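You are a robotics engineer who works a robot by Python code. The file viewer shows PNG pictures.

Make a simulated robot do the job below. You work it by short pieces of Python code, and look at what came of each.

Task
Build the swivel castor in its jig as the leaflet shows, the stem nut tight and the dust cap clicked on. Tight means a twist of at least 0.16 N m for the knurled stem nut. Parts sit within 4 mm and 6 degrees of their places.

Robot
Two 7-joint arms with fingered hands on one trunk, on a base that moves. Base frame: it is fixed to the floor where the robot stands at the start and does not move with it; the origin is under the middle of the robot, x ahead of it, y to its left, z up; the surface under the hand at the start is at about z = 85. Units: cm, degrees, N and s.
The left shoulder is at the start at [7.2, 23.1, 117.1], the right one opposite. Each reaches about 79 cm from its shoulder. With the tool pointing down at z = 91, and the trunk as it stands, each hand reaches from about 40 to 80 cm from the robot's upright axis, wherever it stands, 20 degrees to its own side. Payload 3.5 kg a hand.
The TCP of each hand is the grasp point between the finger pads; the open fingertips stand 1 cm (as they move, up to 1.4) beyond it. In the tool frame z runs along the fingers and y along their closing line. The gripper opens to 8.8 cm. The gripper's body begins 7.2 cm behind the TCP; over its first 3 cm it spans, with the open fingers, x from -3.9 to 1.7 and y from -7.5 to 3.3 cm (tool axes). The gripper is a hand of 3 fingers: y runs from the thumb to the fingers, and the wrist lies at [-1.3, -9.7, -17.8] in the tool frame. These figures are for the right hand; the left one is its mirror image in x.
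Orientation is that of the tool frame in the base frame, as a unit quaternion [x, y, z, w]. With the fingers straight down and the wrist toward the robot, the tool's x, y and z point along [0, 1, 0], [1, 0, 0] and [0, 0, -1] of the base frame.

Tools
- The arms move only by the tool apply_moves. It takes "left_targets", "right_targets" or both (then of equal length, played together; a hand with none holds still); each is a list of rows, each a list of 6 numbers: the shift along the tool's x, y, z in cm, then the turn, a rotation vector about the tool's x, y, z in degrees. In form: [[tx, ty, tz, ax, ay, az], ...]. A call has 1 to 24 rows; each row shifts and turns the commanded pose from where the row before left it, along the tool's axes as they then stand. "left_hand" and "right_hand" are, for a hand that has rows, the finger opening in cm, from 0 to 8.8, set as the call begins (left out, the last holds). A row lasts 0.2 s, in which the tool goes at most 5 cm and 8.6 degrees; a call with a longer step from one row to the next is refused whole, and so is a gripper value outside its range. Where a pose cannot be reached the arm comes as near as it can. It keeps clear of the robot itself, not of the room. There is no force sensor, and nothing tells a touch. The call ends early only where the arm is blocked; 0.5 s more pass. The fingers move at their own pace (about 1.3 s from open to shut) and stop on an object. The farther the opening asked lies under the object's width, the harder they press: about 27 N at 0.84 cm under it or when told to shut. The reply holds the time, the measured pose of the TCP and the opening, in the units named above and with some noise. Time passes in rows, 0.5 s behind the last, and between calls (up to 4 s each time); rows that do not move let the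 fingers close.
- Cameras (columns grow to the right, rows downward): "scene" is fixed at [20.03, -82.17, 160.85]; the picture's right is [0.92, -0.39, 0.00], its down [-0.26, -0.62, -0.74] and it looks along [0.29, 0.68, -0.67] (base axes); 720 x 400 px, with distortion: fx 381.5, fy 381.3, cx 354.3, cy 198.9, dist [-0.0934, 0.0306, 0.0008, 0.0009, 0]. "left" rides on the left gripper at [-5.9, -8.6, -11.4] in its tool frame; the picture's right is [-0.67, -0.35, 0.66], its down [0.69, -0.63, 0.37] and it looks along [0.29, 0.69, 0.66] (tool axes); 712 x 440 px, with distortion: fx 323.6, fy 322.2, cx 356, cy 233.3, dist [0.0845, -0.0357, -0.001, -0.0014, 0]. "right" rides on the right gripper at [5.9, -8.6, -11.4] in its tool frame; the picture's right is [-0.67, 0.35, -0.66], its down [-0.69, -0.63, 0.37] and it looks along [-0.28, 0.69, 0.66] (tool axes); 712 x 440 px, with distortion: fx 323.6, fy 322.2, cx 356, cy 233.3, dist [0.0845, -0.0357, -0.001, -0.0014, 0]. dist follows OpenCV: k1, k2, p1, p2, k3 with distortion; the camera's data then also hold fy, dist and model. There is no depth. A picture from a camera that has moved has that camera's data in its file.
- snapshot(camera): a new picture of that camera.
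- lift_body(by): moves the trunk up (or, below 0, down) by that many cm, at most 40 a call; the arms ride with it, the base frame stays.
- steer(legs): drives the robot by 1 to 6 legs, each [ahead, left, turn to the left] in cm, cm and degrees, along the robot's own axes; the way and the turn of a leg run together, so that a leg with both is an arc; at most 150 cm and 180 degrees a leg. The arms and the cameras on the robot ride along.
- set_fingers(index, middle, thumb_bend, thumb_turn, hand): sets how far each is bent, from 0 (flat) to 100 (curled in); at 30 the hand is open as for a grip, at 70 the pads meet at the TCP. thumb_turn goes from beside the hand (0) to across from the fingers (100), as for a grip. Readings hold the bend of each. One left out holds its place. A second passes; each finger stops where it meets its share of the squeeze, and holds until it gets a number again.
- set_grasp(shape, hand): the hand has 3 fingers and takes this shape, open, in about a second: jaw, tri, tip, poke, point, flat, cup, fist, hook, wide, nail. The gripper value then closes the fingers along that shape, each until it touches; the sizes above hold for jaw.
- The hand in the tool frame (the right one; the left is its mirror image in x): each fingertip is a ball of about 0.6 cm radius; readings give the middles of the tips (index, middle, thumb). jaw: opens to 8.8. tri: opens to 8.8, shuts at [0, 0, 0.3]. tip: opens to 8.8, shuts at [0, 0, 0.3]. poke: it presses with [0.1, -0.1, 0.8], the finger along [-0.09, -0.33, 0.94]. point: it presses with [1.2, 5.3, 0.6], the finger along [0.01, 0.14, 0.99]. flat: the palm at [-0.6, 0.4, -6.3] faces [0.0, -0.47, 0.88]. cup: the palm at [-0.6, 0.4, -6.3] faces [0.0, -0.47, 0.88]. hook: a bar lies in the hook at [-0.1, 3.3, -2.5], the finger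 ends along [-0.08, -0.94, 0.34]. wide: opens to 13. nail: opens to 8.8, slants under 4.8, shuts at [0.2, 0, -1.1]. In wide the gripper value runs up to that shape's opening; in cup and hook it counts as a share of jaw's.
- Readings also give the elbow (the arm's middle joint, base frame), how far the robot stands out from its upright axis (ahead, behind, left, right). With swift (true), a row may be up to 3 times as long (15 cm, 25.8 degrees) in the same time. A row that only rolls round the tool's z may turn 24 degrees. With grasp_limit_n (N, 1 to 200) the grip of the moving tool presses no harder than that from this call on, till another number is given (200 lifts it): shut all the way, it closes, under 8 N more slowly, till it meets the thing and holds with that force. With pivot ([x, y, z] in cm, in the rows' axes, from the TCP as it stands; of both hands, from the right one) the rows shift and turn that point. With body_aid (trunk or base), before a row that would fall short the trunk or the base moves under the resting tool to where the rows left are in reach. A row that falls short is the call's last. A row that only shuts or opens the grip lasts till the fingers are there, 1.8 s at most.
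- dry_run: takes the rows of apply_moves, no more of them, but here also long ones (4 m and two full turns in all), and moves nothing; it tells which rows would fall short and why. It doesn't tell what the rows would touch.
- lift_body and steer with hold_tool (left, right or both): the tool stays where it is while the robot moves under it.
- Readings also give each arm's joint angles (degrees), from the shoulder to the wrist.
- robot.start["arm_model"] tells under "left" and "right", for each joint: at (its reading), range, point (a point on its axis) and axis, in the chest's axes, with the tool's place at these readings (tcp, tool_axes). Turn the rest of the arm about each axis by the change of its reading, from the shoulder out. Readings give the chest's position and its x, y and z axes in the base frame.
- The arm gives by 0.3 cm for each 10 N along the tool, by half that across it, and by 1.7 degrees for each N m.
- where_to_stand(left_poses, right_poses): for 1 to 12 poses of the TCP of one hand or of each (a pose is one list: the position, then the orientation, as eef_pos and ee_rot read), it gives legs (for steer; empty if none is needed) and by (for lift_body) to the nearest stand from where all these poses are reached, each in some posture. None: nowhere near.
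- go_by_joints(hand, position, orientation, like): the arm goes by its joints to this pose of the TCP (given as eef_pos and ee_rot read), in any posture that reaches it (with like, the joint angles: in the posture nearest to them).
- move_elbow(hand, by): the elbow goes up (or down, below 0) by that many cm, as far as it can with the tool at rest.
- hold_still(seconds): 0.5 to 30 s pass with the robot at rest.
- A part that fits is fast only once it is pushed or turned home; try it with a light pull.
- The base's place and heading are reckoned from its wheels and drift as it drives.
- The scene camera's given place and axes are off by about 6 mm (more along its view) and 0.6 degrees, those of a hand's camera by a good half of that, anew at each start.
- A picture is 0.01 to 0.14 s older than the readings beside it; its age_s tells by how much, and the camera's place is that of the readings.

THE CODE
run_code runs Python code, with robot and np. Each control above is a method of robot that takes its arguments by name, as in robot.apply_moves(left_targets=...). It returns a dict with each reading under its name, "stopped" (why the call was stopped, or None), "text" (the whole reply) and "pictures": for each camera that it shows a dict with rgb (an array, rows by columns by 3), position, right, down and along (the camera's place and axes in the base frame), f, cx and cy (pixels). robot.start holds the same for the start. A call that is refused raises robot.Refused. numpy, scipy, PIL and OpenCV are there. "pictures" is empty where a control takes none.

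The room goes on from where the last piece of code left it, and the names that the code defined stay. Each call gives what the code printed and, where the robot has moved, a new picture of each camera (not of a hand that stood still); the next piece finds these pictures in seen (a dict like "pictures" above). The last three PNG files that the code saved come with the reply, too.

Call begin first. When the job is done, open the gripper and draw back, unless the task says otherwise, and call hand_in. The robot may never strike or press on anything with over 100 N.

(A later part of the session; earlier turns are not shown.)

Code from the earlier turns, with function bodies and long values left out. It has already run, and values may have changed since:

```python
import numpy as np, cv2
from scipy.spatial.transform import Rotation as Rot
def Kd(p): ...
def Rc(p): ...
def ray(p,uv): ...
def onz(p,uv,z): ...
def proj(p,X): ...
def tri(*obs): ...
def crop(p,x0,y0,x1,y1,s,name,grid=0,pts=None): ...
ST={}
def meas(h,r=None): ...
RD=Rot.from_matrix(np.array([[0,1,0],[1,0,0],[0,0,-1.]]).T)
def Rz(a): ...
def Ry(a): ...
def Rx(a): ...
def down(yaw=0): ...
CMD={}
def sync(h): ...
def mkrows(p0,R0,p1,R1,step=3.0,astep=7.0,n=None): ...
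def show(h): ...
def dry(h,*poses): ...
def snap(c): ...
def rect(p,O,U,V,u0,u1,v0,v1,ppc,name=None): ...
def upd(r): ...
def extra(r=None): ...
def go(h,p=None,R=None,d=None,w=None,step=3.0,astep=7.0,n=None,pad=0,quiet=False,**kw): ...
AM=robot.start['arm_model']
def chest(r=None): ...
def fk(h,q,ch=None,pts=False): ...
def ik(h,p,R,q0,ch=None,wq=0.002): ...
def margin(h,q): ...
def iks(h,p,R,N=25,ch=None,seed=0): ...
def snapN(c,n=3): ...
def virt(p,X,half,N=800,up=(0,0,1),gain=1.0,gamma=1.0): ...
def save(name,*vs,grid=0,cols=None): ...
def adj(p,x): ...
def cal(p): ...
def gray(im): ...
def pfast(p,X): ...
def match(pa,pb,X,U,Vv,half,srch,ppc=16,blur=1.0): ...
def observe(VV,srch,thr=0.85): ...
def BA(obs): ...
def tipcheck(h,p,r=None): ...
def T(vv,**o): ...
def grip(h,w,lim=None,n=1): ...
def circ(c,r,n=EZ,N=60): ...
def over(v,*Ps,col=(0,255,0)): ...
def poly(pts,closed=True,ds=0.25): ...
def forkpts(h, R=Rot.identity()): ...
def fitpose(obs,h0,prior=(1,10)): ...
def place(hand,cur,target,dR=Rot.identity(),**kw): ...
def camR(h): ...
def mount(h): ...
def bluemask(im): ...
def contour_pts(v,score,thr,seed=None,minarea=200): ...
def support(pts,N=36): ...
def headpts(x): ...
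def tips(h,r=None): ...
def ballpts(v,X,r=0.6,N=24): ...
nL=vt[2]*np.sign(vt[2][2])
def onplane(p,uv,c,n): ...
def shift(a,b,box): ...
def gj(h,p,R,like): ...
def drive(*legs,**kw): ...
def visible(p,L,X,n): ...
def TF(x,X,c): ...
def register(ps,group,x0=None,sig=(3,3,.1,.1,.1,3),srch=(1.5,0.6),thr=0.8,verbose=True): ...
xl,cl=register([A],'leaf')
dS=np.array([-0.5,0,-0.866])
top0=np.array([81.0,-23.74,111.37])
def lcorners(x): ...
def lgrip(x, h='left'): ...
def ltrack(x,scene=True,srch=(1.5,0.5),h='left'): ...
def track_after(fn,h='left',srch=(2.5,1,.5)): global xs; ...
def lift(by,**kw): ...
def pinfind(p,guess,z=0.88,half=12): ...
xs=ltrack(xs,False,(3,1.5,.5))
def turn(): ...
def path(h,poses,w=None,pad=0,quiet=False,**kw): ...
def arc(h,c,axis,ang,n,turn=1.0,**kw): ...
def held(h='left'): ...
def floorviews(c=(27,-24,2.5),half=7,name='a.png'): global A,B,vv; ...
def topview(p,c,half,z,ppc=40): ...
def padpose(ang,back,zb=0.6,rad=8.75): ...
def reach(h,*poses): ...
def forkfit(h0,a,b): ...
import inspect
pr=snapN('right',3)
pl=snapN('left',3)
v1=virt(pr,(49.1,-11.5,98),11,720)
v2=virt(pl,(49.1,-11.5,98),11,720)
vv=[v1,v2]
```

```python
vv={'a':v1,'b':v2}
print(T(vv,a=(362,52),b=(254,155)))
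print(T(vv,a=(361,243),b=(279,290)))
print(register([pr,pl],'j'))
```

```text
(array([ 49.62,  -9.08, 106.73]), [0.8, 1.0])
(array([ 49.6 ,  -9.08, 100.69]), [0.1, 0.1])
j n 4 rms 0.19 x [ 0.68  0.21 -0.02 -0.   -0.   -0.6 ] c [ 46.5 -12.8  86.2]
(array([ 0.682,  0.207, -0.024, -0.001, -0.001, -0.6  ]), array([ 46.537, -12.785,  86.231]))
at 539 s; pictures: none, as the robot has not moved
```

```python
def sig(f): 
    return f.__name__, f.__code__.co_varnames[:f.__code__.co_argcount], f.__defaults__
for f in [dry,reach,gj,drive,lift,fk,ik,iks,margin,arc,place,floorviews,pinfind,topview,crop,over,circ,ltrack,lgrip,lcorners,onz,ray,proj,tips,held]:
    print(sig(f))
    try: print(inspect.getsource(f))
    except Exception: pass
go('left',d=[0,0,6],w=8.8)
drive([-40,0,0])
print(ST['r']['robot x, y, heading'])
```

```text
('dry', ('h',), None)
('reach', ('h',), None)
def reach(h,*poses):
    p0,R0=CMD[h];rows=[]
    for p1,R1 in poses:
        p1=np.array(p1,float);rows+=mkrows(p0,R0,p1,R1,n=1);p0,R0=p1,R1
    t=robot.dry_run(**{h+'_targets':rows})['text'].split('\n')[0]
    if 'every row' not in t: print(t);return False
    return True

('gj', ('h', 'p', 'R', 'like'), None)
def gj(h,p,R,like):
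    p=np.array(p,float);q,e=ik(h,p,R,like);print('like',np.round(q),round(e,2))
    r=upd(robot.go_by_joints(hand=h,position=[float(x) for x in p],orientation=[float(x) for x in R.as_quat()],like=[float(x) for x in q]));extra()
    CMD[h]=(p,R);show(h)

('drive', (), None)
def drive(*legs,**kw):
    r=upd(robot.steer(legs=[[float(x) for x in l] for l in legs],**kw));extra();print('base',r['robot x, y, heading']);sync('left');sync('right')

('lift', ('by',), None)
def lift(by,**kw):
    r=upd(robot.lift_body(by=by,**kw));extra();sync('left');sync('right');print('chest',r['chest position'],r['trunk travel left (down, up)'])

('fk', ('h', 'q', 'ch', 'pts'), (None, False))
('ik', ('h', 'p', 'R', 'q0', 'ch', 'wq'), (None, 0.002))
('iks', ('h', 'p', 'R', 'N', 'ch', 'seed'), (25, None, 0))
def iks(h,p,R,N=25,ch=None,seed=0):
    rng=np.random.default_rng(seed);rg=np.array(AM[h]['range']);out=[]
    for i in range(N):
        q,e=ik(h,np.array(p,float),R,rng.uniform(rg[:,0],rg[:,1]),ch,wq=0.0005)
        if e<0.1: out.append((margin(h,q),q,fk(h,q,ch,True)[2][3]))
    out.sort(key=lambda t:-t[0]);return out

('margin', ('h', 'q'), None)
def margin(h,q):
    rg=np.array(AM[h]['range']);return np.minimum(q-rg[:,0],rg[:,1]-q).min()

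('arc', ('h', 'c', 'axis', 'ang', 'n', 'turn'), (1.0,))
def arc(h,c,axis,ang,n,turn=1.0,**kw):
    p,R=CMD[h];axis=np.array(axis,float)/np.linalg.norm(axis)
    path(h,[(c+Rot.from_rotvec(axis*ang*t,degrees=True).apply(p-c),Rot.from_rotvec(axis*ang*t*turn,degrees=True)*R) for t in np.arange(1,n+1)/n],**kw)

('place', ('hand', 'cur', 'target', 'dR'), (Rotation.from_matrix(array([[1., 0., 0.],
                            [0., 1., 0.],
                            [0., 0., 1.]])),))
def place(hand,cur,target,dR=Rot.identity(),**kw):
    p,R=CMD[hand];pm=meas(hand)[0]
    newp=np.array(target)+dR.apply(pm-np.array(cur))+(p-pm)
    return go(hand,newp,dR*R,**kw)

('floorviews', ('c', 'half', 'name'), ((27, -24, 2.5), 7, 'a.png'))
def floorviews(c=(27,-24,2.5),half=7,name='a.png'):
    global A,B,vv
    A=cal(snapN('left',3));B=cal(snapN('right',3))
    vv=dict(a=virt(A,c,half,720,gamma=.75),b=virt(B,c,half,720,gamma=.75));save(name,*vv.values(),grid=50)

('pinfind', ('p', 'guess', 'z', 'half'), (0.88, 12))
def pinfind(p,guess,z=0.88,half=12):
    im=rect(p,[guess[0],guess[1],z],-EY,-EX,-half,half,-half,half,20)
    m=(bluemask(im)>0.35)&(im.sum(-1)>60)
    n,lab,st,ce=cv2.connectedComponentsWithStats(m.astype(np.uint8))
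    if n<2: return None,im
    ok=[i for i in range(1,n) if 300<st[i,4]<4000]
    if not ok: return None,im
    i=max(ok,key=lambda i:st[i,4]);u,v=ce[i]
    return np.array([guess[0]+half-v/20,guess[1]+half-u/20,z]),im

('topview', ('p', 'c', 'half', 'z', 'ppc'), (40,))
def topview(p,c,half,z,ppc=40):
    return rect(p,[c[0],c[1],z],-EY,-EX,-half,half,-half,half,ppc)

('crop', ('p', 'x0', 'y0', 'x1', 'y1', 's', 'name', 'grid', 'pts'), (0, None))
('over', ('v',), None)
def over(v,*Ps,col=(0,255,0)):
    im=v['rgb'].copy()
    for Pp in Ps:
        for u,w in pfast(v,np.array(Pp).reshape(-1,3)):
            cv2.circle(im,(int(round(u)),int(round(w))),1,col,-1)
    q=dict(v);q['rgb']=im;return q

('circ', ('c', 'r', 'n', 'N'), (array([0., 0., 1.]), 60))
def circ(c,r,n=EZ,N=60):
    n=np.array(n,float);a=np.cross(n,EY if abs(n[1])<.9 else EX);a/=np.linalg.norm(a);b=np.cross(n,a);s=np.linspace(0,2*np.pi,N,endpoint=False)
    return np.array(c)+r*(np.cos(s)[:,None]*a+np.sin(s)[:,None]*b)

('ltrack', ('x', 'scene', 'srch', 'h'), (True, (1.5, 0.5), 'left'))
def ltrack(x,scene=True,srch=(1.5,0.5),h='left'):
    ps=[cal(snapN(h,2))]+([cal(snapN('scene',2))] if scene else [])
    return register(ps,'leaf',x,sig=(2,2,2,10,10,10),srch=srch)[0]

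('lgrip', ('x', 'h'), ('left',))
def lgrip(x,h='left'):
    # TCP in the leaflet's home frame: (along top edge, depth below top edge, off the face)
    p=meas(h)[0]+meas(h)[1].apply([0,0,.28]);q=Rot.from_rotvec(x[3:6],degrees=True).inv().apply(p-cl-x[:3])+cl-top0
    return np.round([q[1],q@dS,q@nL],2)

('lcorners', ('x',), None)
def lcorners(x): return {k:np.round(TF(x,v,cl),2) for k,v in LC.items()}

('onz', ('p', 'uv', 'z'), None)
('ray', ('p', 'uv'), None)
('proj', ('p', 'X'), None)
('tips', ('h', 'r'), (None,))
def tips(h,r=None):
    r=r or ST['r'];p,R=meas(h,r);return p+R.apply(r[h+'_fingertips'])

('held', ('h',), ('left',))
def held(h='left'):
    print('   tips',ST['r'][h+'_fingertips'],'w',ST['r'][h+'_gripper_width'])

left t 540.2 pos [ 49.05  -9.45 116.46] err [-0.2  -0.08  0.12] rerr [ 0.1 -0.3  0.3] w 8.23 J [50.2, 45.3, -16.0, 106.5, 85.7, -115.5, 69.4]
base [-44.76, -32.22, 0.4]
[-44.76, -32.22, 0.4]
at 543 s; pictures: scene, right, left
```

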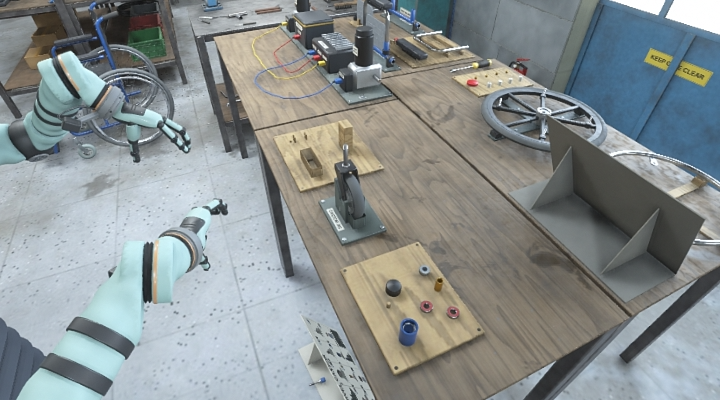

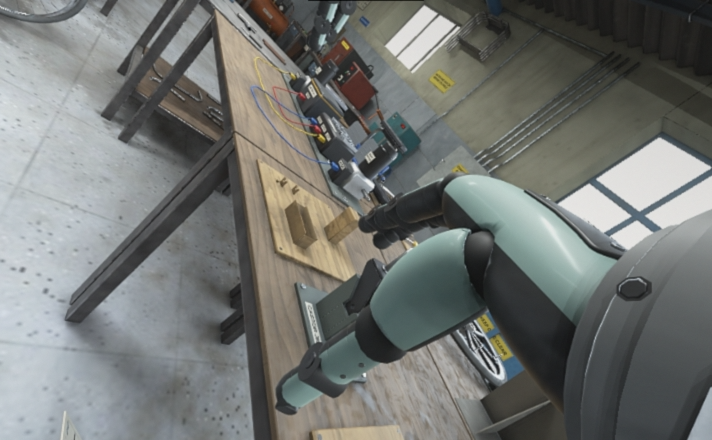

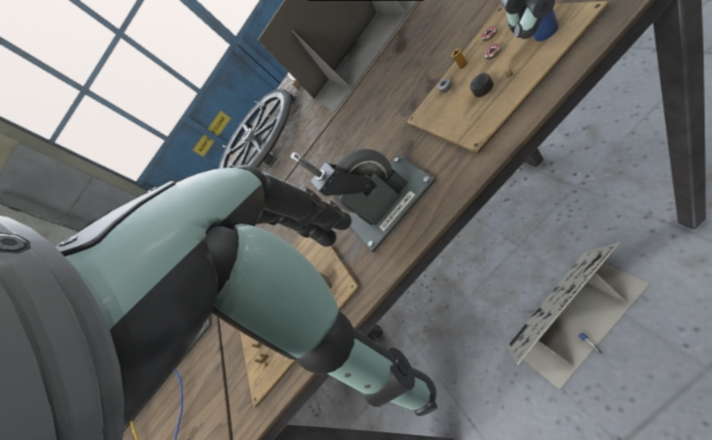

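```python
bx,by,_=ST['r']['robot x, y, heading']
gj('right',[bx+25,by-38,80],Ry(15)*down(10),[10,50,-55,90,50,-50,50])
print(iks('left',[bx+40,by+28,75],down(0))[:3])
```

```text
like [ -5.  77. -44. 113.  45. -38.  53.] 0.0
right t 548.3 pos [-19.77 -70.19  80.08] err [-0.01  0.03  0.08] rerr [-0.1  0.1  0. ] w 8.78 J [-6.2, 76.9, -42.3, 114.0, 44.6, -39.5, 53.1]
[(np.float64(50.59175854993205), array([ 16.984,  50.232, -55.79 ,  93.408,  18.629, -49.087,  81.331]), array([-33.576,  12.811, 107.314])), (np.float64(20.94668220251892), array([ -2.619,  -2.053,  10.956,  92.281,  24.32 , -60.376,   0.735]), array([-42.27 ,  -8.844,  96.847])), (np.float64(20.0545454311209), array([  64.033,   49.153, -126.945,   93.333,    5.764,  -49.95 ,  149.624]), array([-17.971,   8.727, 118.794]))]
at 548 s; pictures: scene, right
```

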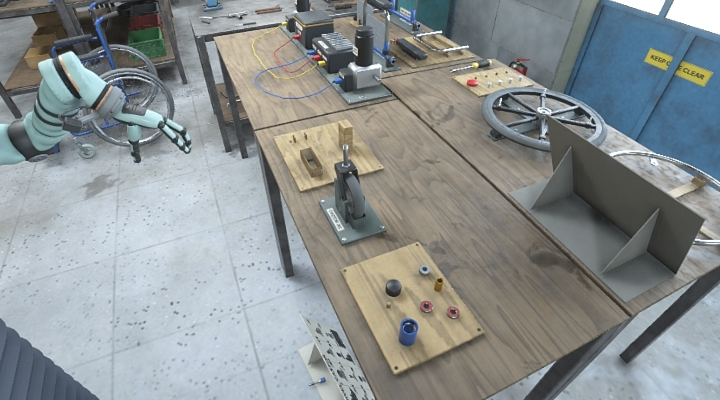

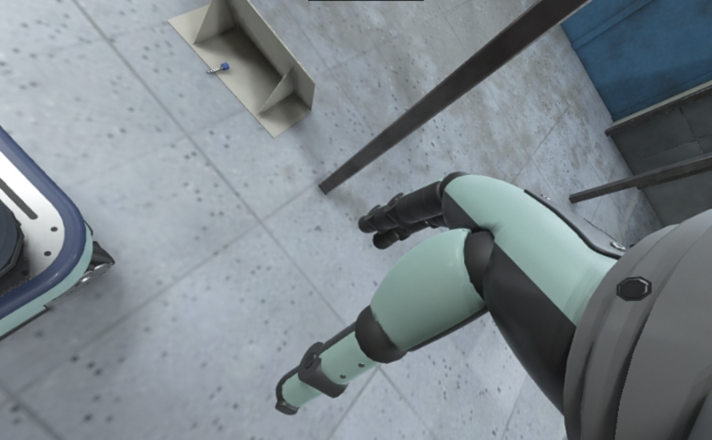

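```python
gj('left',[bx+40,by+28,78],down(0),[17,50,-56,93,19,-49,81])
lift(-34.3)
r=ST['r'];print(r['left_eef_pos'],r['right_eef_pos'],r['left_elbow'],r['right_elbow'],r['stands out'],r['chest axes'])
```

```text
like [ 17.  54. -55. 100.  23. -54.  82.] 0.0
left t 552.8 pos [-4.72 -4.09 77.94] err [ 0.04  0.13 -0.06] rerr [0.2 0.  0.3] w 8.19 J [15.5, 53.1, -51.9, 100.5, 23.5, -54.6, 79.8]
chest [-31.95, -32.44, 88.87] [-0.3, 45.2]
[-4.77, -4.28, 43.93] [-19.77, -70.29, 45.86] [-39.24, 11.82, 66.74] [-39.57, -84.85, 86.79] [46.3, 25.4, 51.6, 59.8] [[0.861, 0.0045, -0.5086], [-0.0049, 1.0, 0.0004], [0.5086, 0.0021, 0.861]]
at 558 s; pictures: scene, right, left
```

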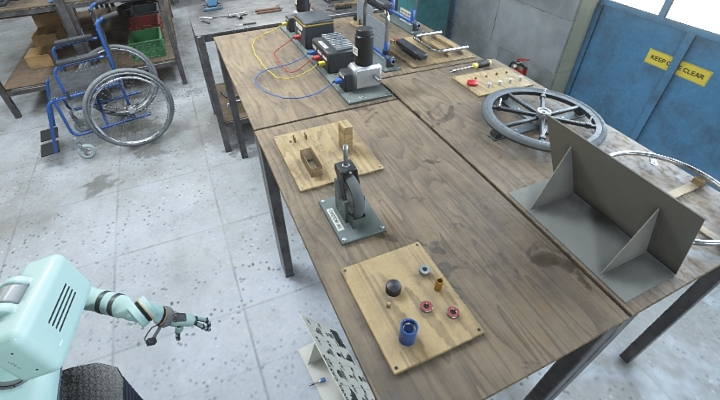

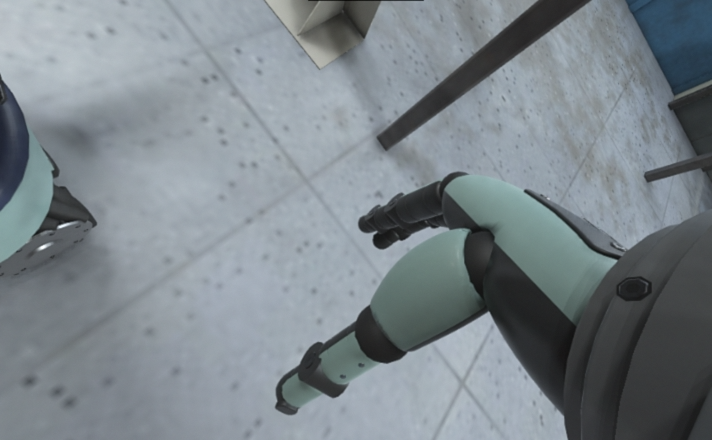

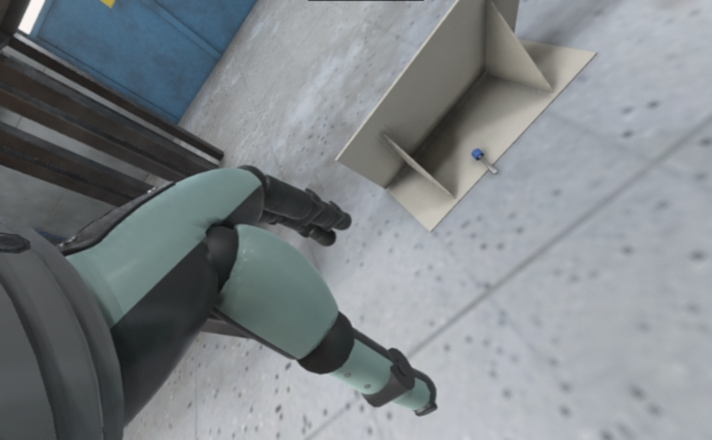

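```python
drive([32.0,0,0])
r=ST['r'];print(r['left_eef_pos'],r['right_eef_pos'],r['left_elbow'],r['right_elbow'],r['stands out'])
Rf=Rz(55)*Ry(10)*RD
print(reach('right',((17,-54,38),Rf)))
go('right',(17,-54,38),Rf)
A=cal(snapN('left',3));B=cal(snapN('right',3))
xs0=np.array([-30.3,4.2,-85,0,0,-173.6]);print(xs)
print(lcorners(xs0))
print(top0,cl,dS,nL)
```

```text
base [-12.78, -32.4, 0.3]
[26.85, -4.03, 43.71] [12.12, -69.98, 45.64] [-7.61, 11.82, 66.51] [-8.08, -84.76, 86.55] [46.4, 25.2, 51.6, 59.8]
True
right t 565.3 pos [ 17.04 -54.26  37.95] err [ 0.04 -0.26 -0.05] rerr [-0.1 -0.2 -0. ] w 8.78 J [11.8, 64.3, -45.2, 127.0, 28.1, -46.4, 25.7]
[ -30.994    3.985  -85.531  -10.7      0.21  -173.142]
{'TL': array([ 36.05, -42.71,  26.37]), 'TR': array([31.76, -0.86, 26.37]), 'FL': array([ 50.85, -40.93,   0.  ]), 'FR': array([46.59,  0.66,  0.  ]), 'EL': array([ 31.86, -42.98,   0.  ]), 'ER': array([27.59, -1.29,  0.  ])}
[ 81.   -23.74 111.37] [ 72.544 -24.389  96.79 ] [-0.5    0.    -0.866] [-0.865  0.008  0.502]
at 567 s; pictures: scene, right, left
```

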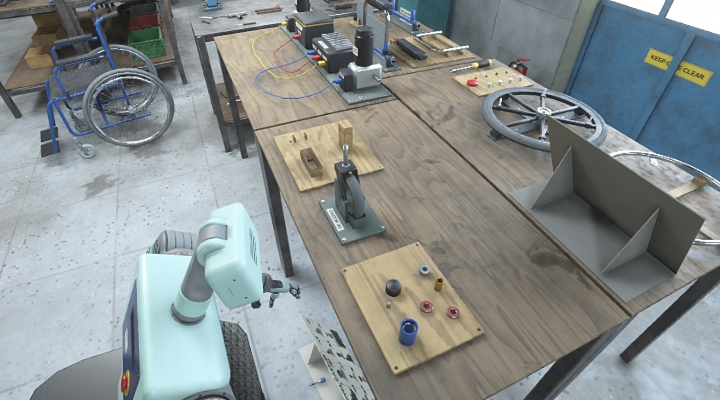

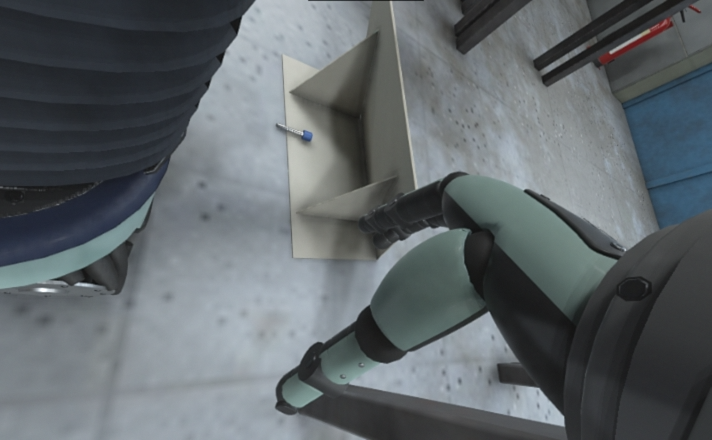

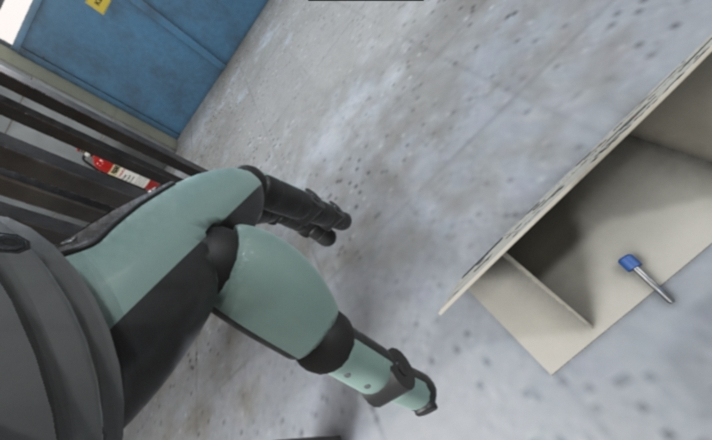

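```python
def ledges(x):
    C=lcorners(x);E=[('TL','TR'),('FL','FR'),('EL','ER'),('TL','FL'),('TR','FR'),('EL','FL'),('ER','FR')]
    return np.concatenate([np.linspace(C[a],C[b],25) for a,b in E])
vv=dict(a=virt(A,(36,-15,10),26,720),b=virt(B,(36,-24,10),26,720))
save('a.png',*[over(v,ledges(xs0)) for v in vv.values()],grid=50)
```

```text
at 567 s; pictures: a.png
```

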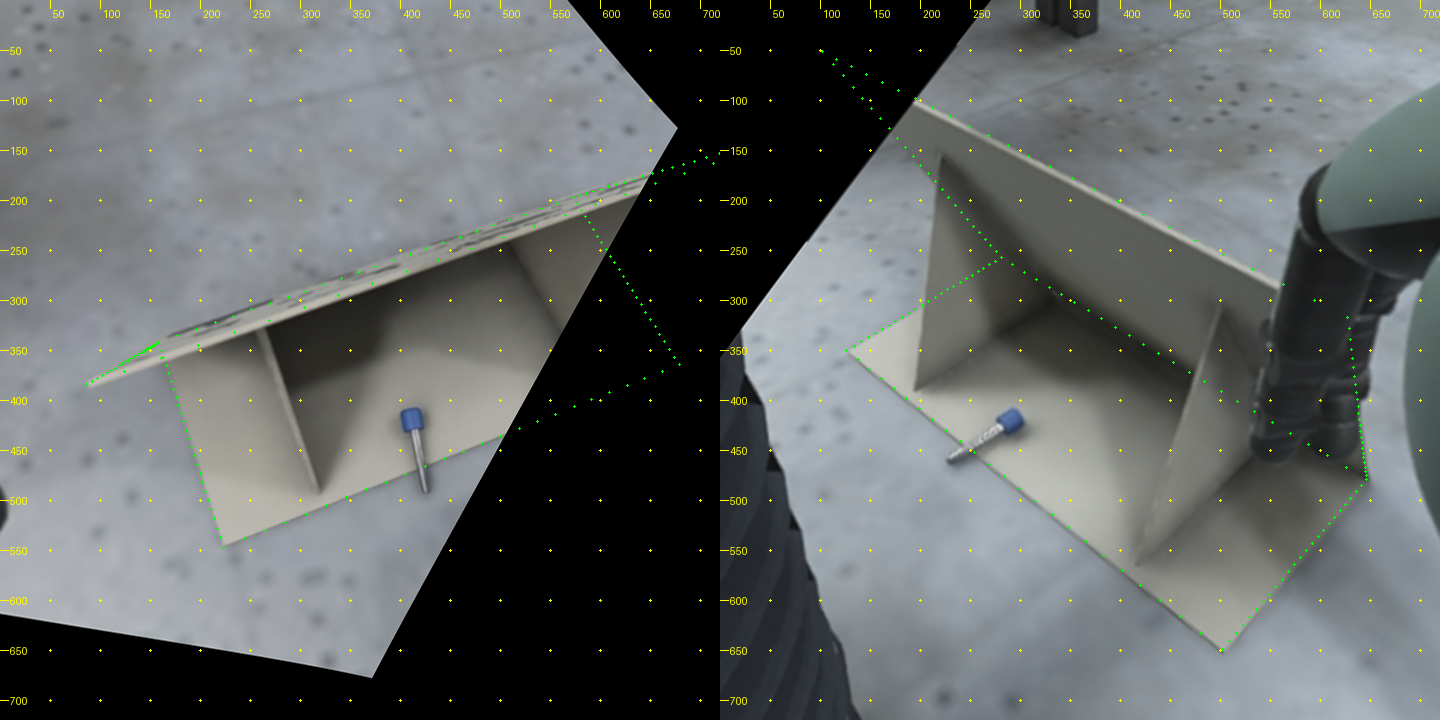

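```python
C=lcorners(xs0)
topc=(C['TL']+C['TR'])/2; foldc=(C['FL']+C['FR'])/2
yw=5.85;Rw=Rz(yw)
dP=Rw.apply([0.5,0,-0.866]);nP=Rw.apply([0.866,0,0.5]);axF=Rw.apply([0,1,0])
Rg=Rw*Ry(-30)*RD
pg=topc+2.6*dP-0.2*nP
print(pg,foldc,Rg.as_matrix())
q=np.array(ST['r']['left_joint angles'])
for name,p,R in [('pre',pg-9*dP,Rg),('grip',pg,Rg)]+[(a,foldc+Rot.from_rotvec(axF*a,degrees=True).apply(pg-foldc),Rot.from_rotvec(axF*a,degrees=True)*Rg) for a in (15,30,45,50)]:
    q,e=ik('left',p,R,q);print(name,np.round(p,1),np.round(q),round(e,2),round(margin('left',q)),np.round(fk('left',q,None,True)[2][3]))
print(AM['left']['range'])
poses=[(pg-9*dP,Rg),(pg,Rg)]+[(foldc+Rot.from_rotvec(axF*a,degrees=True).apply(pg-foldc),Rot.from_rotvec(axF*a,degrees=True)*Rg) for a in (15,30,45,50)]
print(reach('left',*poses))
```

```text
[ 35.026 -21.67   24.018] [ 48.72  -20.135   0.   ] [[-0.102  0.862  0.497]
 [ 0.995  0.088  0.051]
 [ 0.     0.5   -0.866]]
pre [ 30.5 -22.1  31.8] [ 21.  19. -53.  84. -56. -70. 126.] 0.0 42 [ 1. -1. 57.]
grip [ 35.  -21.7  24. ] [ 35.  11. -55.  50. -63. -65. 147.] 0.0 25 [ 7. -7. 57.]
15 [ 41.7 -21.   26.8] [ 43.  20. -54.  65. -27. -57. 114.] 0.0 43 [13. -3. 58.]
30 [ 48.8 -20.3  27.7] [ 58.  20. -53.  54.   8. -50.  89.] 0.0 43 [20. -5. 61.]
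45 [ 55.9 -19.5  26.7] [ 78.   9. -56.  11.  46. -32.  50.] 2.71 9 [ 27. -13.  67.]
50 [ 58.2 -19.3  26. ] [ 79.  11. -67.  11.  61. -31.  47.] 5.26 9 [ 28. -13.  67.]
[[-66.0, 170.0], [-23.0, 147.0], [-147.0, 147.0], [2.0, 144.0], [-164.0, 164.0], [-164.0, 164.0], [-172.0, 172.0]]
left hand would fall short: row 5, 6 (row 5: the arm is stretched; short by 2.9 cm and 6.0 degrees; no clear posture reaches the last pose from here; it does with the base 20.0 cm ahead and 0.0 to the left; with body_aid the robot looks for a place from which the rows are in reach)
False
at 570 s; pictures: scene
```

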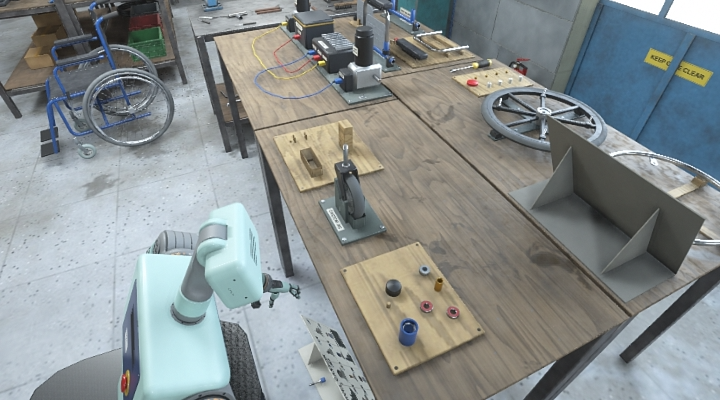

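```python
drive([6.5,0,0])
go('right',(17,-56,38),Rf)
poses=[(pg-9*dP,Rg),(pg,Rg)]+[(foldc+Rot.from_rotvec(axF*a,degrees=True).apply(pg-foldc),Rot.from_rotvec(axF*a*0.8,degrees=True)*Rg) for a in (15,30,45,50)]
print(reach('left',*poses))
print(CMD['left'][0])
go('left',pg-9*dP+[0,0,2],Rg,w=6.5)
go('left',pg-5*dP,Rg)
A=cal(snapN('left',3));B=cal(snapN('right',3))
vv=dict(a=virt(A,(36,-20,15),22,720),b=virt(B,(36,-24,15),26,720))
save('a.png',*[over(v,ledges(xs0)) for v in vv.values()],grid=0)
```

```text
base [-6.1, -32.22, 0.6]
right t 574.3 pos [ 16.97 -56.04  38.09] err [-0.03 -0.04  0.09] rerr [-0.1 -0.2 -0. ] w 8.78 J [-2.7, 65.6, -42.1, 129.3, 14.9, -39.2, 26.1]
left hand would fall short: row 1, 2, 3 (row 1: the arm would meet the robot's body; short by 2.9 cm and 4.0 degrees; another posture of the arm reaches the last pose; with body_aid the robot looks for a place from which the rows are in reach)
False
[33.34 -3.8  43.72]
!! left hand out of reach, approached as far as the arm can row 8 (row 8: the arm would meet the robot's body; short by 2.5 cm and 4.0 degrees)
>> left hand out of reach, approached as far as the arm can: row 8 (row 8: the arm would meet the robot's body; short by 2.5 cm and 4.0 degrees)
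left t 577.8 pos [ 30.81 -20.13  34.97] err [0.26 2.   1.16] rerr [-0.2  3.5 -0.7] w 6.69 J [22.1, 32.2, -68.3, 101.1, -39.1, -88.2, 130.6]
Traceback (most recent call last):
  File "code106", line 6, in <module>
    go('left',pg-9*dP+[0,0,2],Rg,w=6.5)
    ~~^^^^^^^^^^^^^^^^^^^^^^^^^^^^^^^^^
RuntimeError: move fell short
at 578 s; pictures: scene, right, left
```

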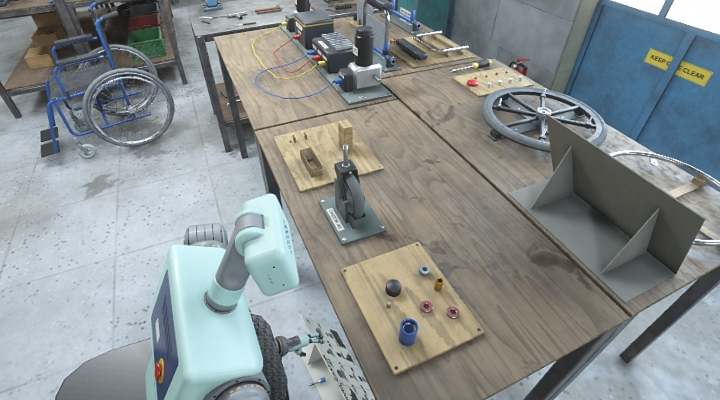

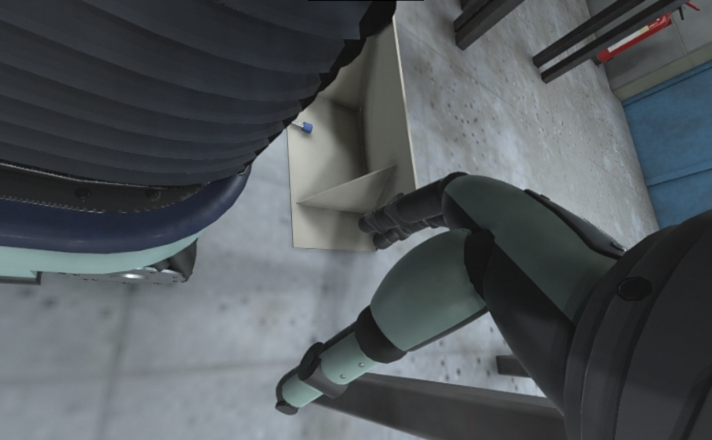

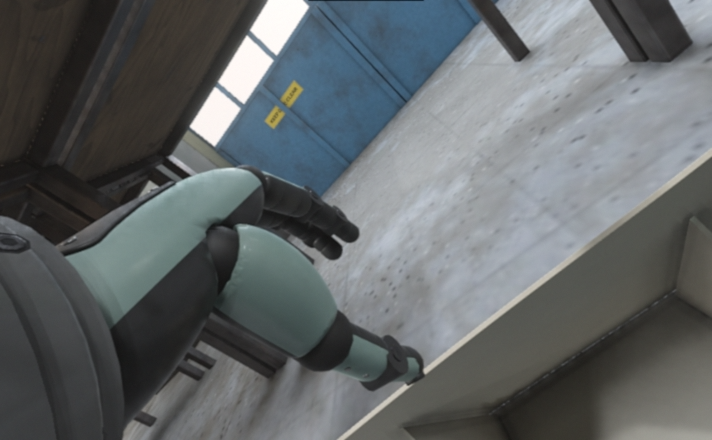

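```python
drive([-6,0,0])
go('right',(17,-55,38),Rf)
Rg=Rw*Ry(-24)*RD
poses=[(pg-7*dP,Rg),(pg,Rg)]+[(foldc+Rot.from_rotvec(axF*a,degrees=True).apply(pg-foldc),Rot.from_rotvec(axF*a*0.55,degrees=True)*Rg) for a in (15,30,38,45)]
print(reach('left',*poses))
print(CMD['left'][0])
if reach('left',*poses[:2]):
    go('left',pg-7*dP,Rg,w=6.5)
A=cal(snapN('left',3));B=cal(snapN('right',3))
vv=dict(a=virt(A,(36,-20,15),22,720),b=virt(B,(36,-24,15),26,720))
save('a.png',*[over(v,ledges(xs0)) for v in vv.values()],grid=0)
```

```text
base [-12.44, -32.67, 0.5]
right t 580.4 pos [ 17.05 -55.    38.15] err [0.05 0.   0.15] rerr [-0.   0.2 -0.1] w 8.78 J [10.4, 65.7, -44.6, 127.2, 27.8, -44.6, 25.2]
left hand would fall short: row 6 (row 6: the arm is stretched; short by 0.8 cm and 1.0 degrees; no clear posture reaches the last pose from here; it does with the base 10.0 cm ahead and 0.0 to the left; with body_aid the robot looks for a place from which the rows are in reach)
False
[ 24.87 -20.16  35.07]
left t 581.5 pos [ 31.77 -22.12  30.24] err [ 0.23 -0.09  0.16] rerr [ 0.2 -0.3 -0.1] w 6.69 J [32.3, 25.3, -66.3, 84.1, -34.8, -79.8, 131.5]
at 581 s; pictures: scene, right, left, a.png
```

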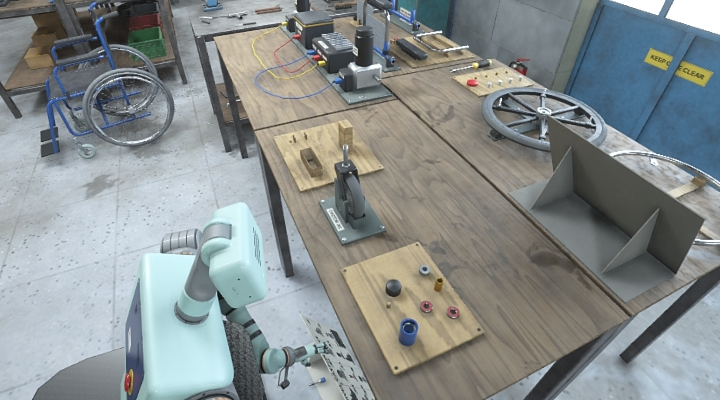

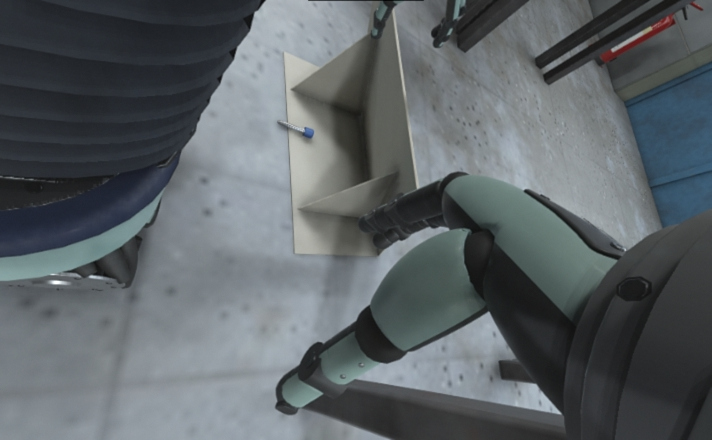

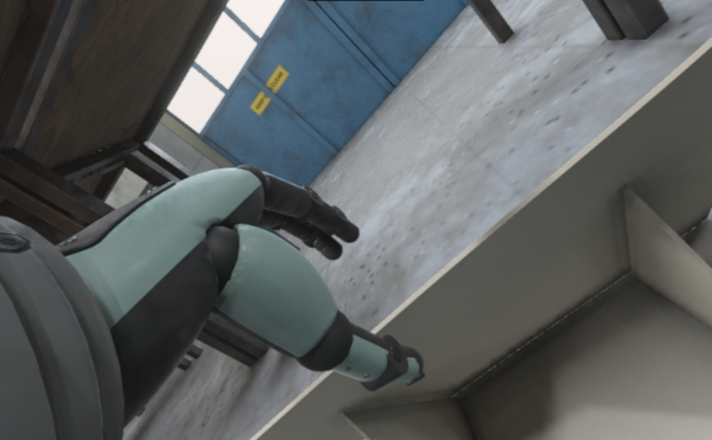

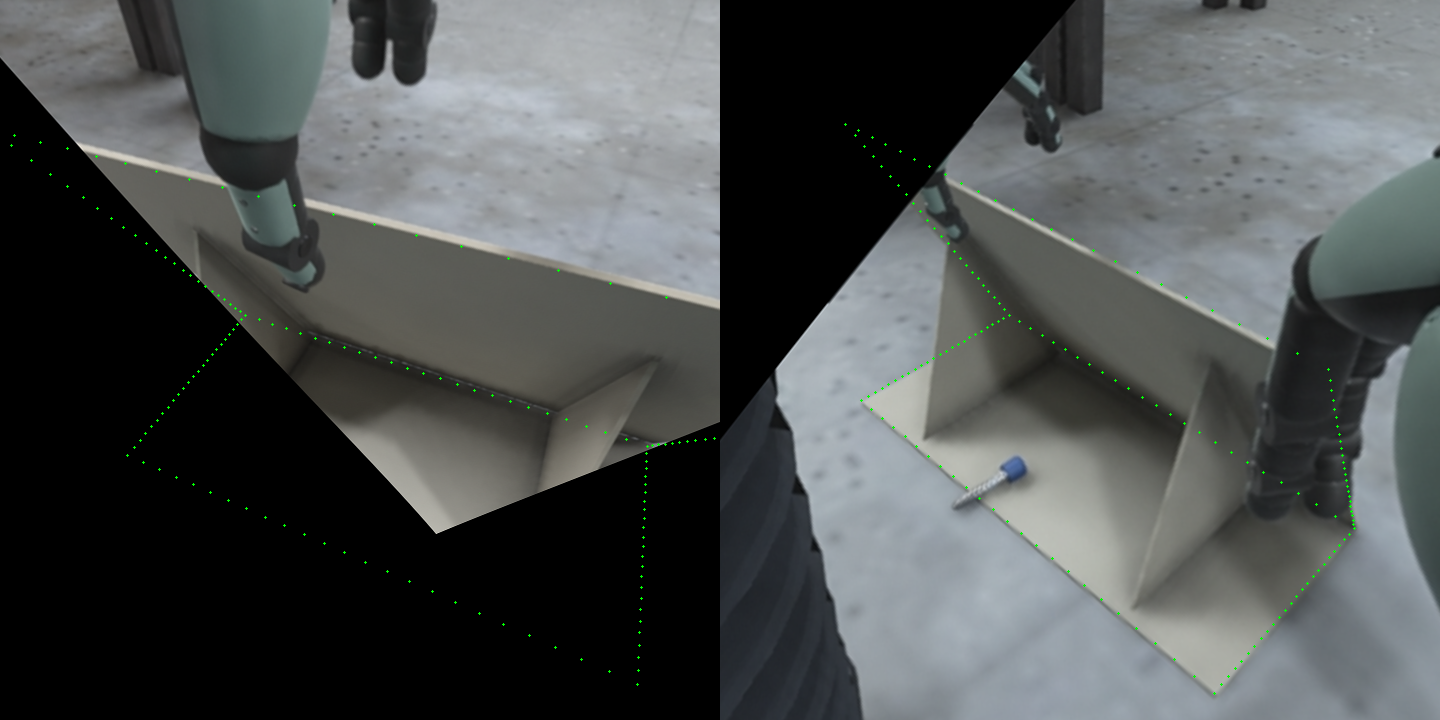

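```python
go('left',pg+0.05*nP,Rg,step=1.5)
grip('left',2.5,lim=15,n=3)
grip('left',1.2,n=3)
def fv(c=(38,-22,12),half=24):
    global A,B,vv
    A=cal(snapN('left',2));B=cal(snapN('right',2))
    vv=dict(a=virt(A,c,half,720,gamma=.8),b=virt(B,c,half,720,gamma=.8));save('a.png',*vv.values())
fv()
```

```text
left t 583.0 pos [ 35.11 -21.87  24.04] err [ 0.04 -0.2  -0.  ] rerr [ 0.  -0.3 -0.1] w 6.69 J [39.1, 17.4, -67.5, 59.4, -41.3, -69.9, 142.1]
left t 584.5 pos [ 35.11 -21.85  24.05] err [ 0.04 -0.18  0.01] rerr [ 0.  -0.3 -0.1] w 2.35 J [39.1, 17.5, -67.4, 59.5, -41.3, -69.9, 142.0]
[[-0.5, 1.86, 0.32], [0.89, 1.78, 0.3], [0.01, -1.93, 0.3]] [59.0, 59.0, 60.0, 100.0]
left t 585.7 pos [ 35.11 -21.85  24.05] err [ 0.04 -0.18  0.01] rerr [ 0.  -0.3 -0.1] w 1.23 J [39.1, 17.5, -67.4, 59.5, -41.3, -69.9, 142.0]
[[-0.5, 1.28, 0.31], [0.81, 1.25, 0.36], [0.02, -1.3, 0.24]] [65.0, 64.0, 65.0, 100.0]
at 586 s; pictures: scene, left, a.png
```

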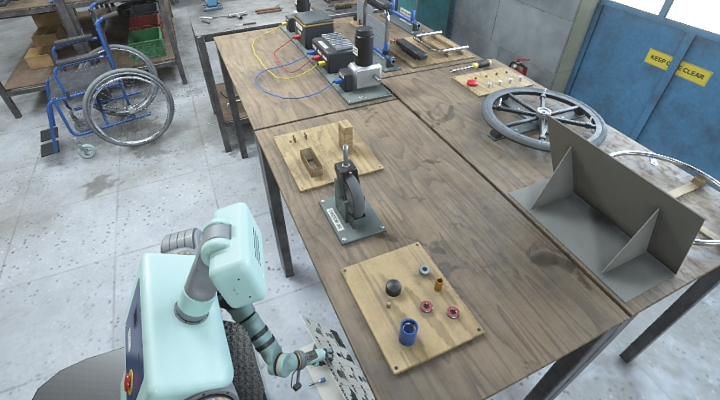

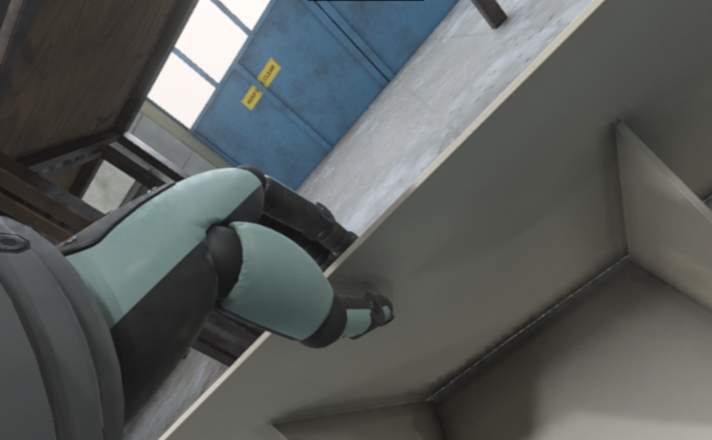

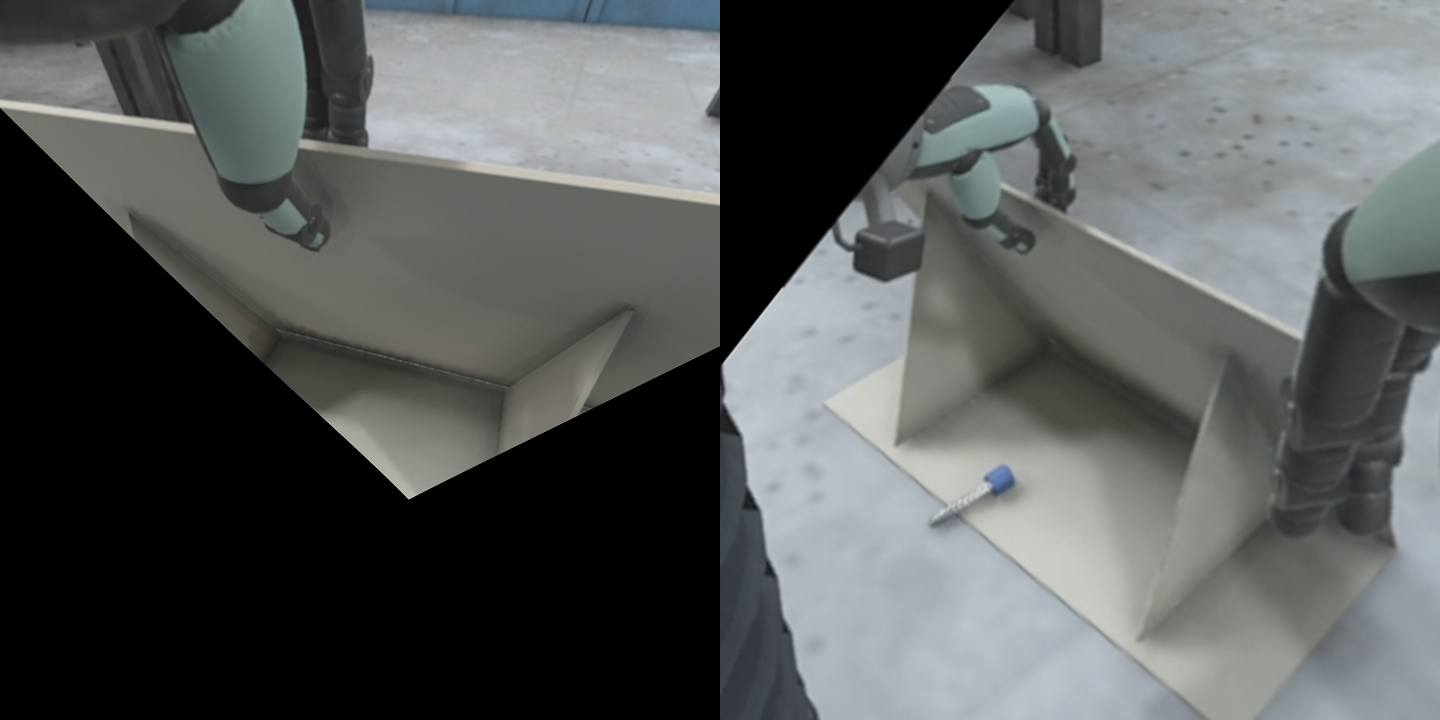

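```python
grip('left',0,lim=15,n=3)
arc('left',foldc,axF,15,10,turn=0.55)
held()
fv()
```

```text
left t 587.2 pos [ 35.13 -21.84  24.06] err [ 0.06 -0.17  0.02] rerr [ 0.  -0.3  0. ] w 0.0 J [39.1, 17.4, -67.4, 59.5, -41.3, -70.0, 142.0]
[[-0.66, 0.46, 0.27], [0.91, 0.49, 0.29], [-0.14, -0.6, 0.24]] [70.0, 70.0, 70.0, 100.0]
left t 589.7 pos [ 41.84 -21.06  26.77] err [ 0.11 -0.08 -0.01] rerr [-0.3  0.   0.1] w 0.0 J [46.6, 23.1, -63.2, 67.2, -21.7, -62.3, 122.8]
   tips [[-0.44, 0.47, 0.28], [0.91, 0.49, 0.29], [-0.11, -0.5, 0.16]] w 0.0
at 590 s; pictures: scene, left, a.png
```

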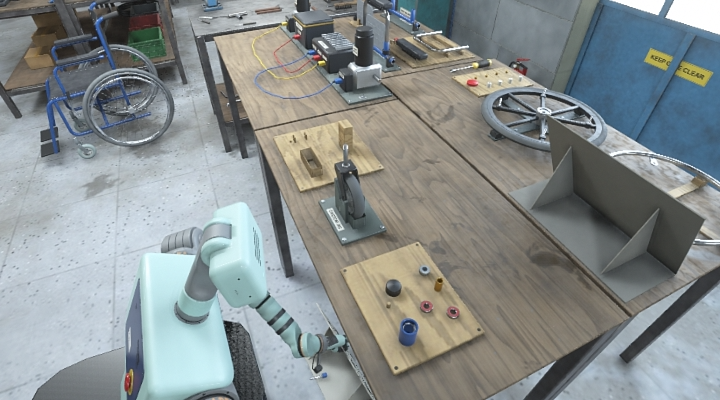

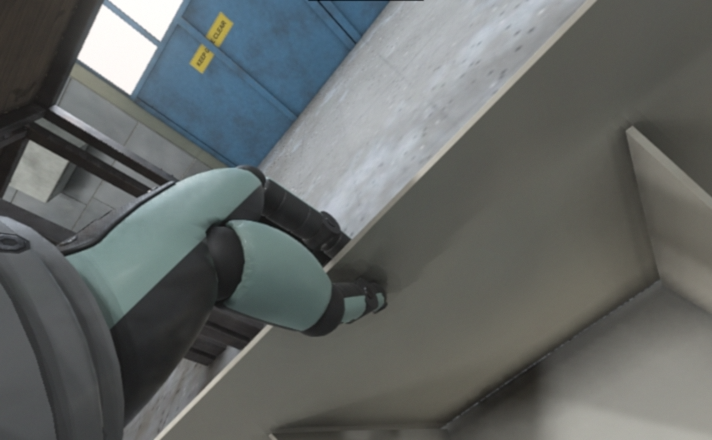

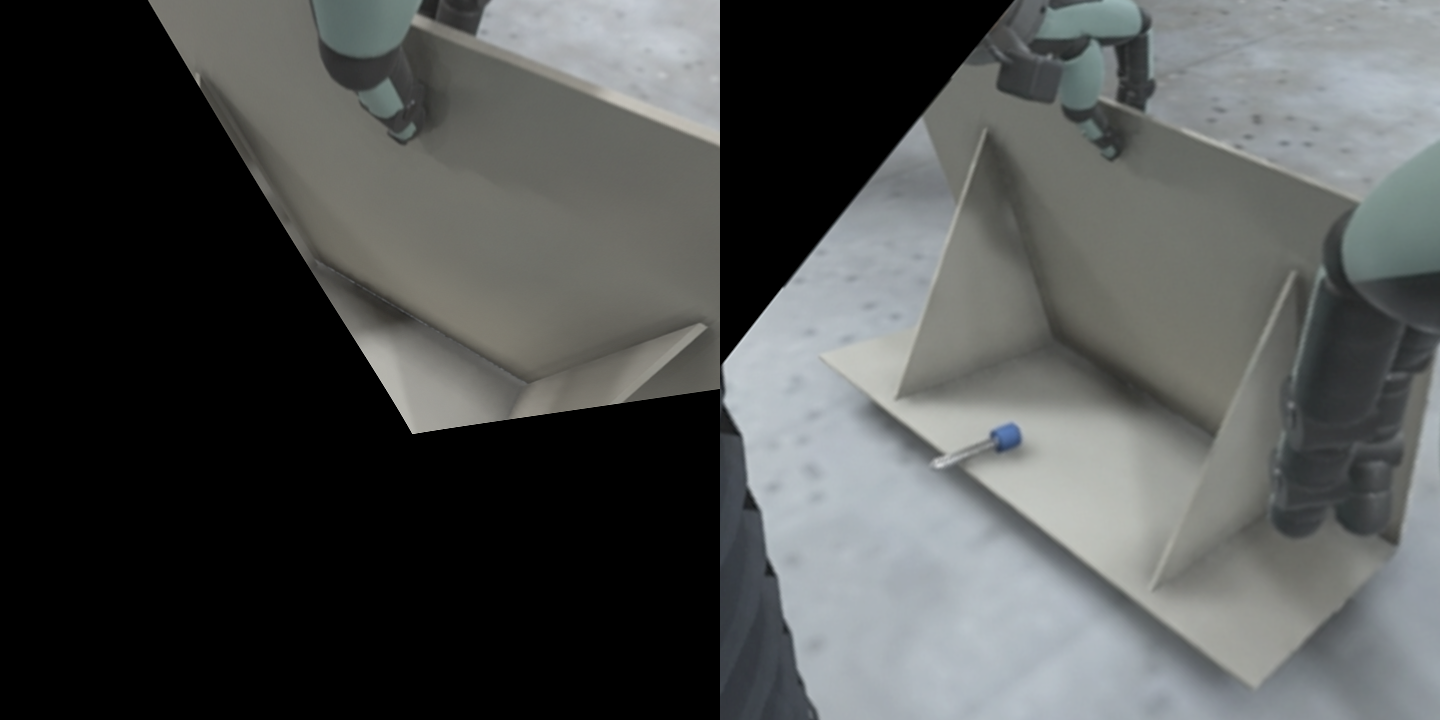

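```python
arc('left',foldc,axF,15,10,turn=0.55)
held()
fv((41,-22,12))
```

```text
left t 592.2 pos [ 48.9  -20.14  27.71] err [0.04 0.11 0.02] rerr [-0.  -0.3 -0.1] w 0.0 J [57.8, 23.2, -62.1, 58.1, -3.0, -52.9, 107.9]
   tips [[-0.44, 0.47, 0.28], [0.91, 0.49, 0.29], [-0.11, -0.5, 0.16]] w 0.0
at 592 s; pictures: scene, left, a.png
```

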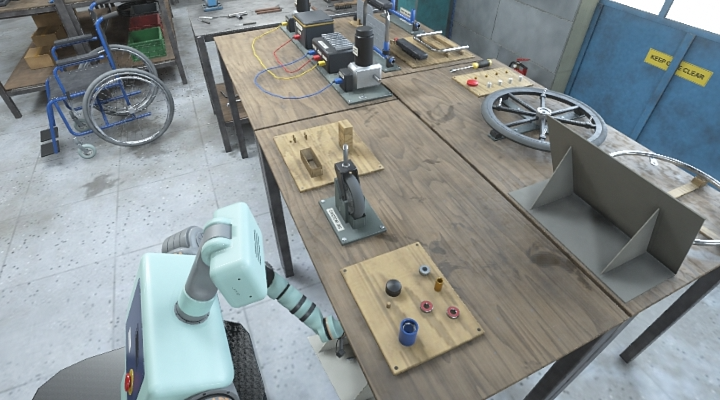

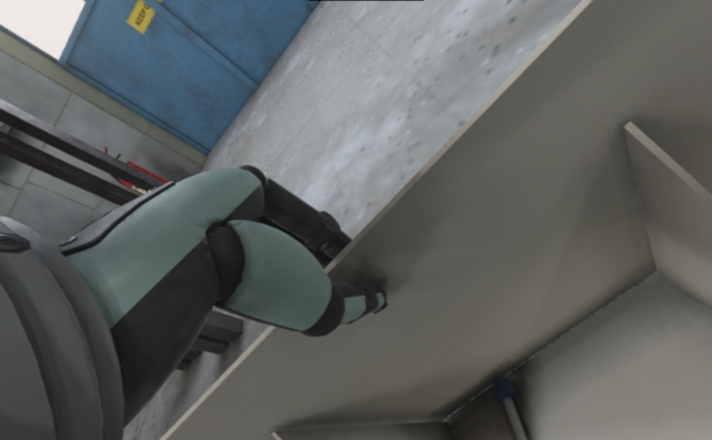

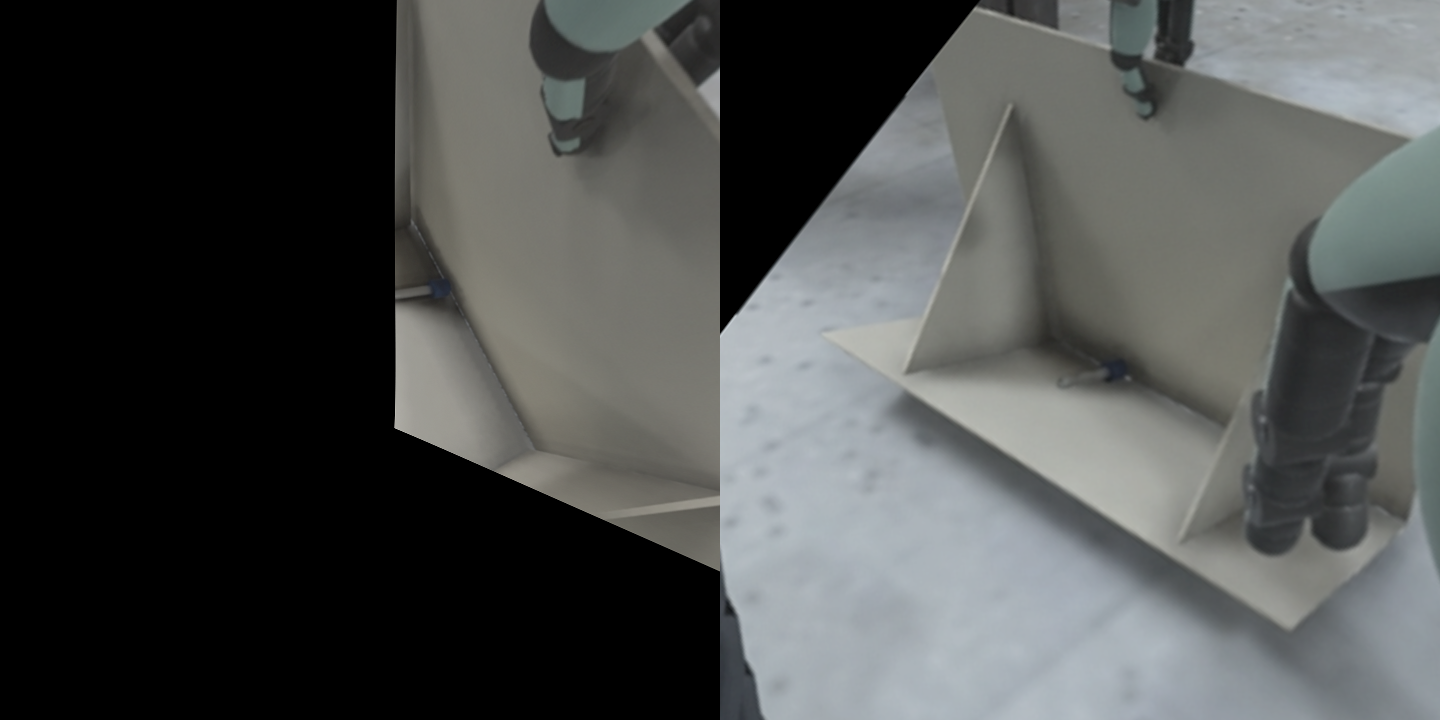

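```python
arc('left',foldc,axF,-14.5,9,turn=0.55)
go('left',d=[0,0,4],step=0.5)
held()
fv((41,-22,15))
```

```text
left t 594.4 pos [ 42.06 -21.09  26.88] err [ 0.1  -0.13  0.04] rerr [-0.2 -0.1 -0.2] w 0.0 J [46.7, 23.2, -62.8, 67.5, -21.2, -62.2, 122.1]
left t 596.5 pos [ 41.99 -21.03  30.75] err [ 0.03 -0.07 -0.09] rerr [-0.2 -0.1  0.1] w 0.0 J [45.0, 27.6, -60.4, 80.4, -14.4, -68.7, 116.1]
   tips [[-0.44, 0.47, 0.28], [0.9, 0.58, 0.29], [-0.11, -0.5, 0.16]] w 0.0
at 596 s; pictures: scene, left, a.png
```

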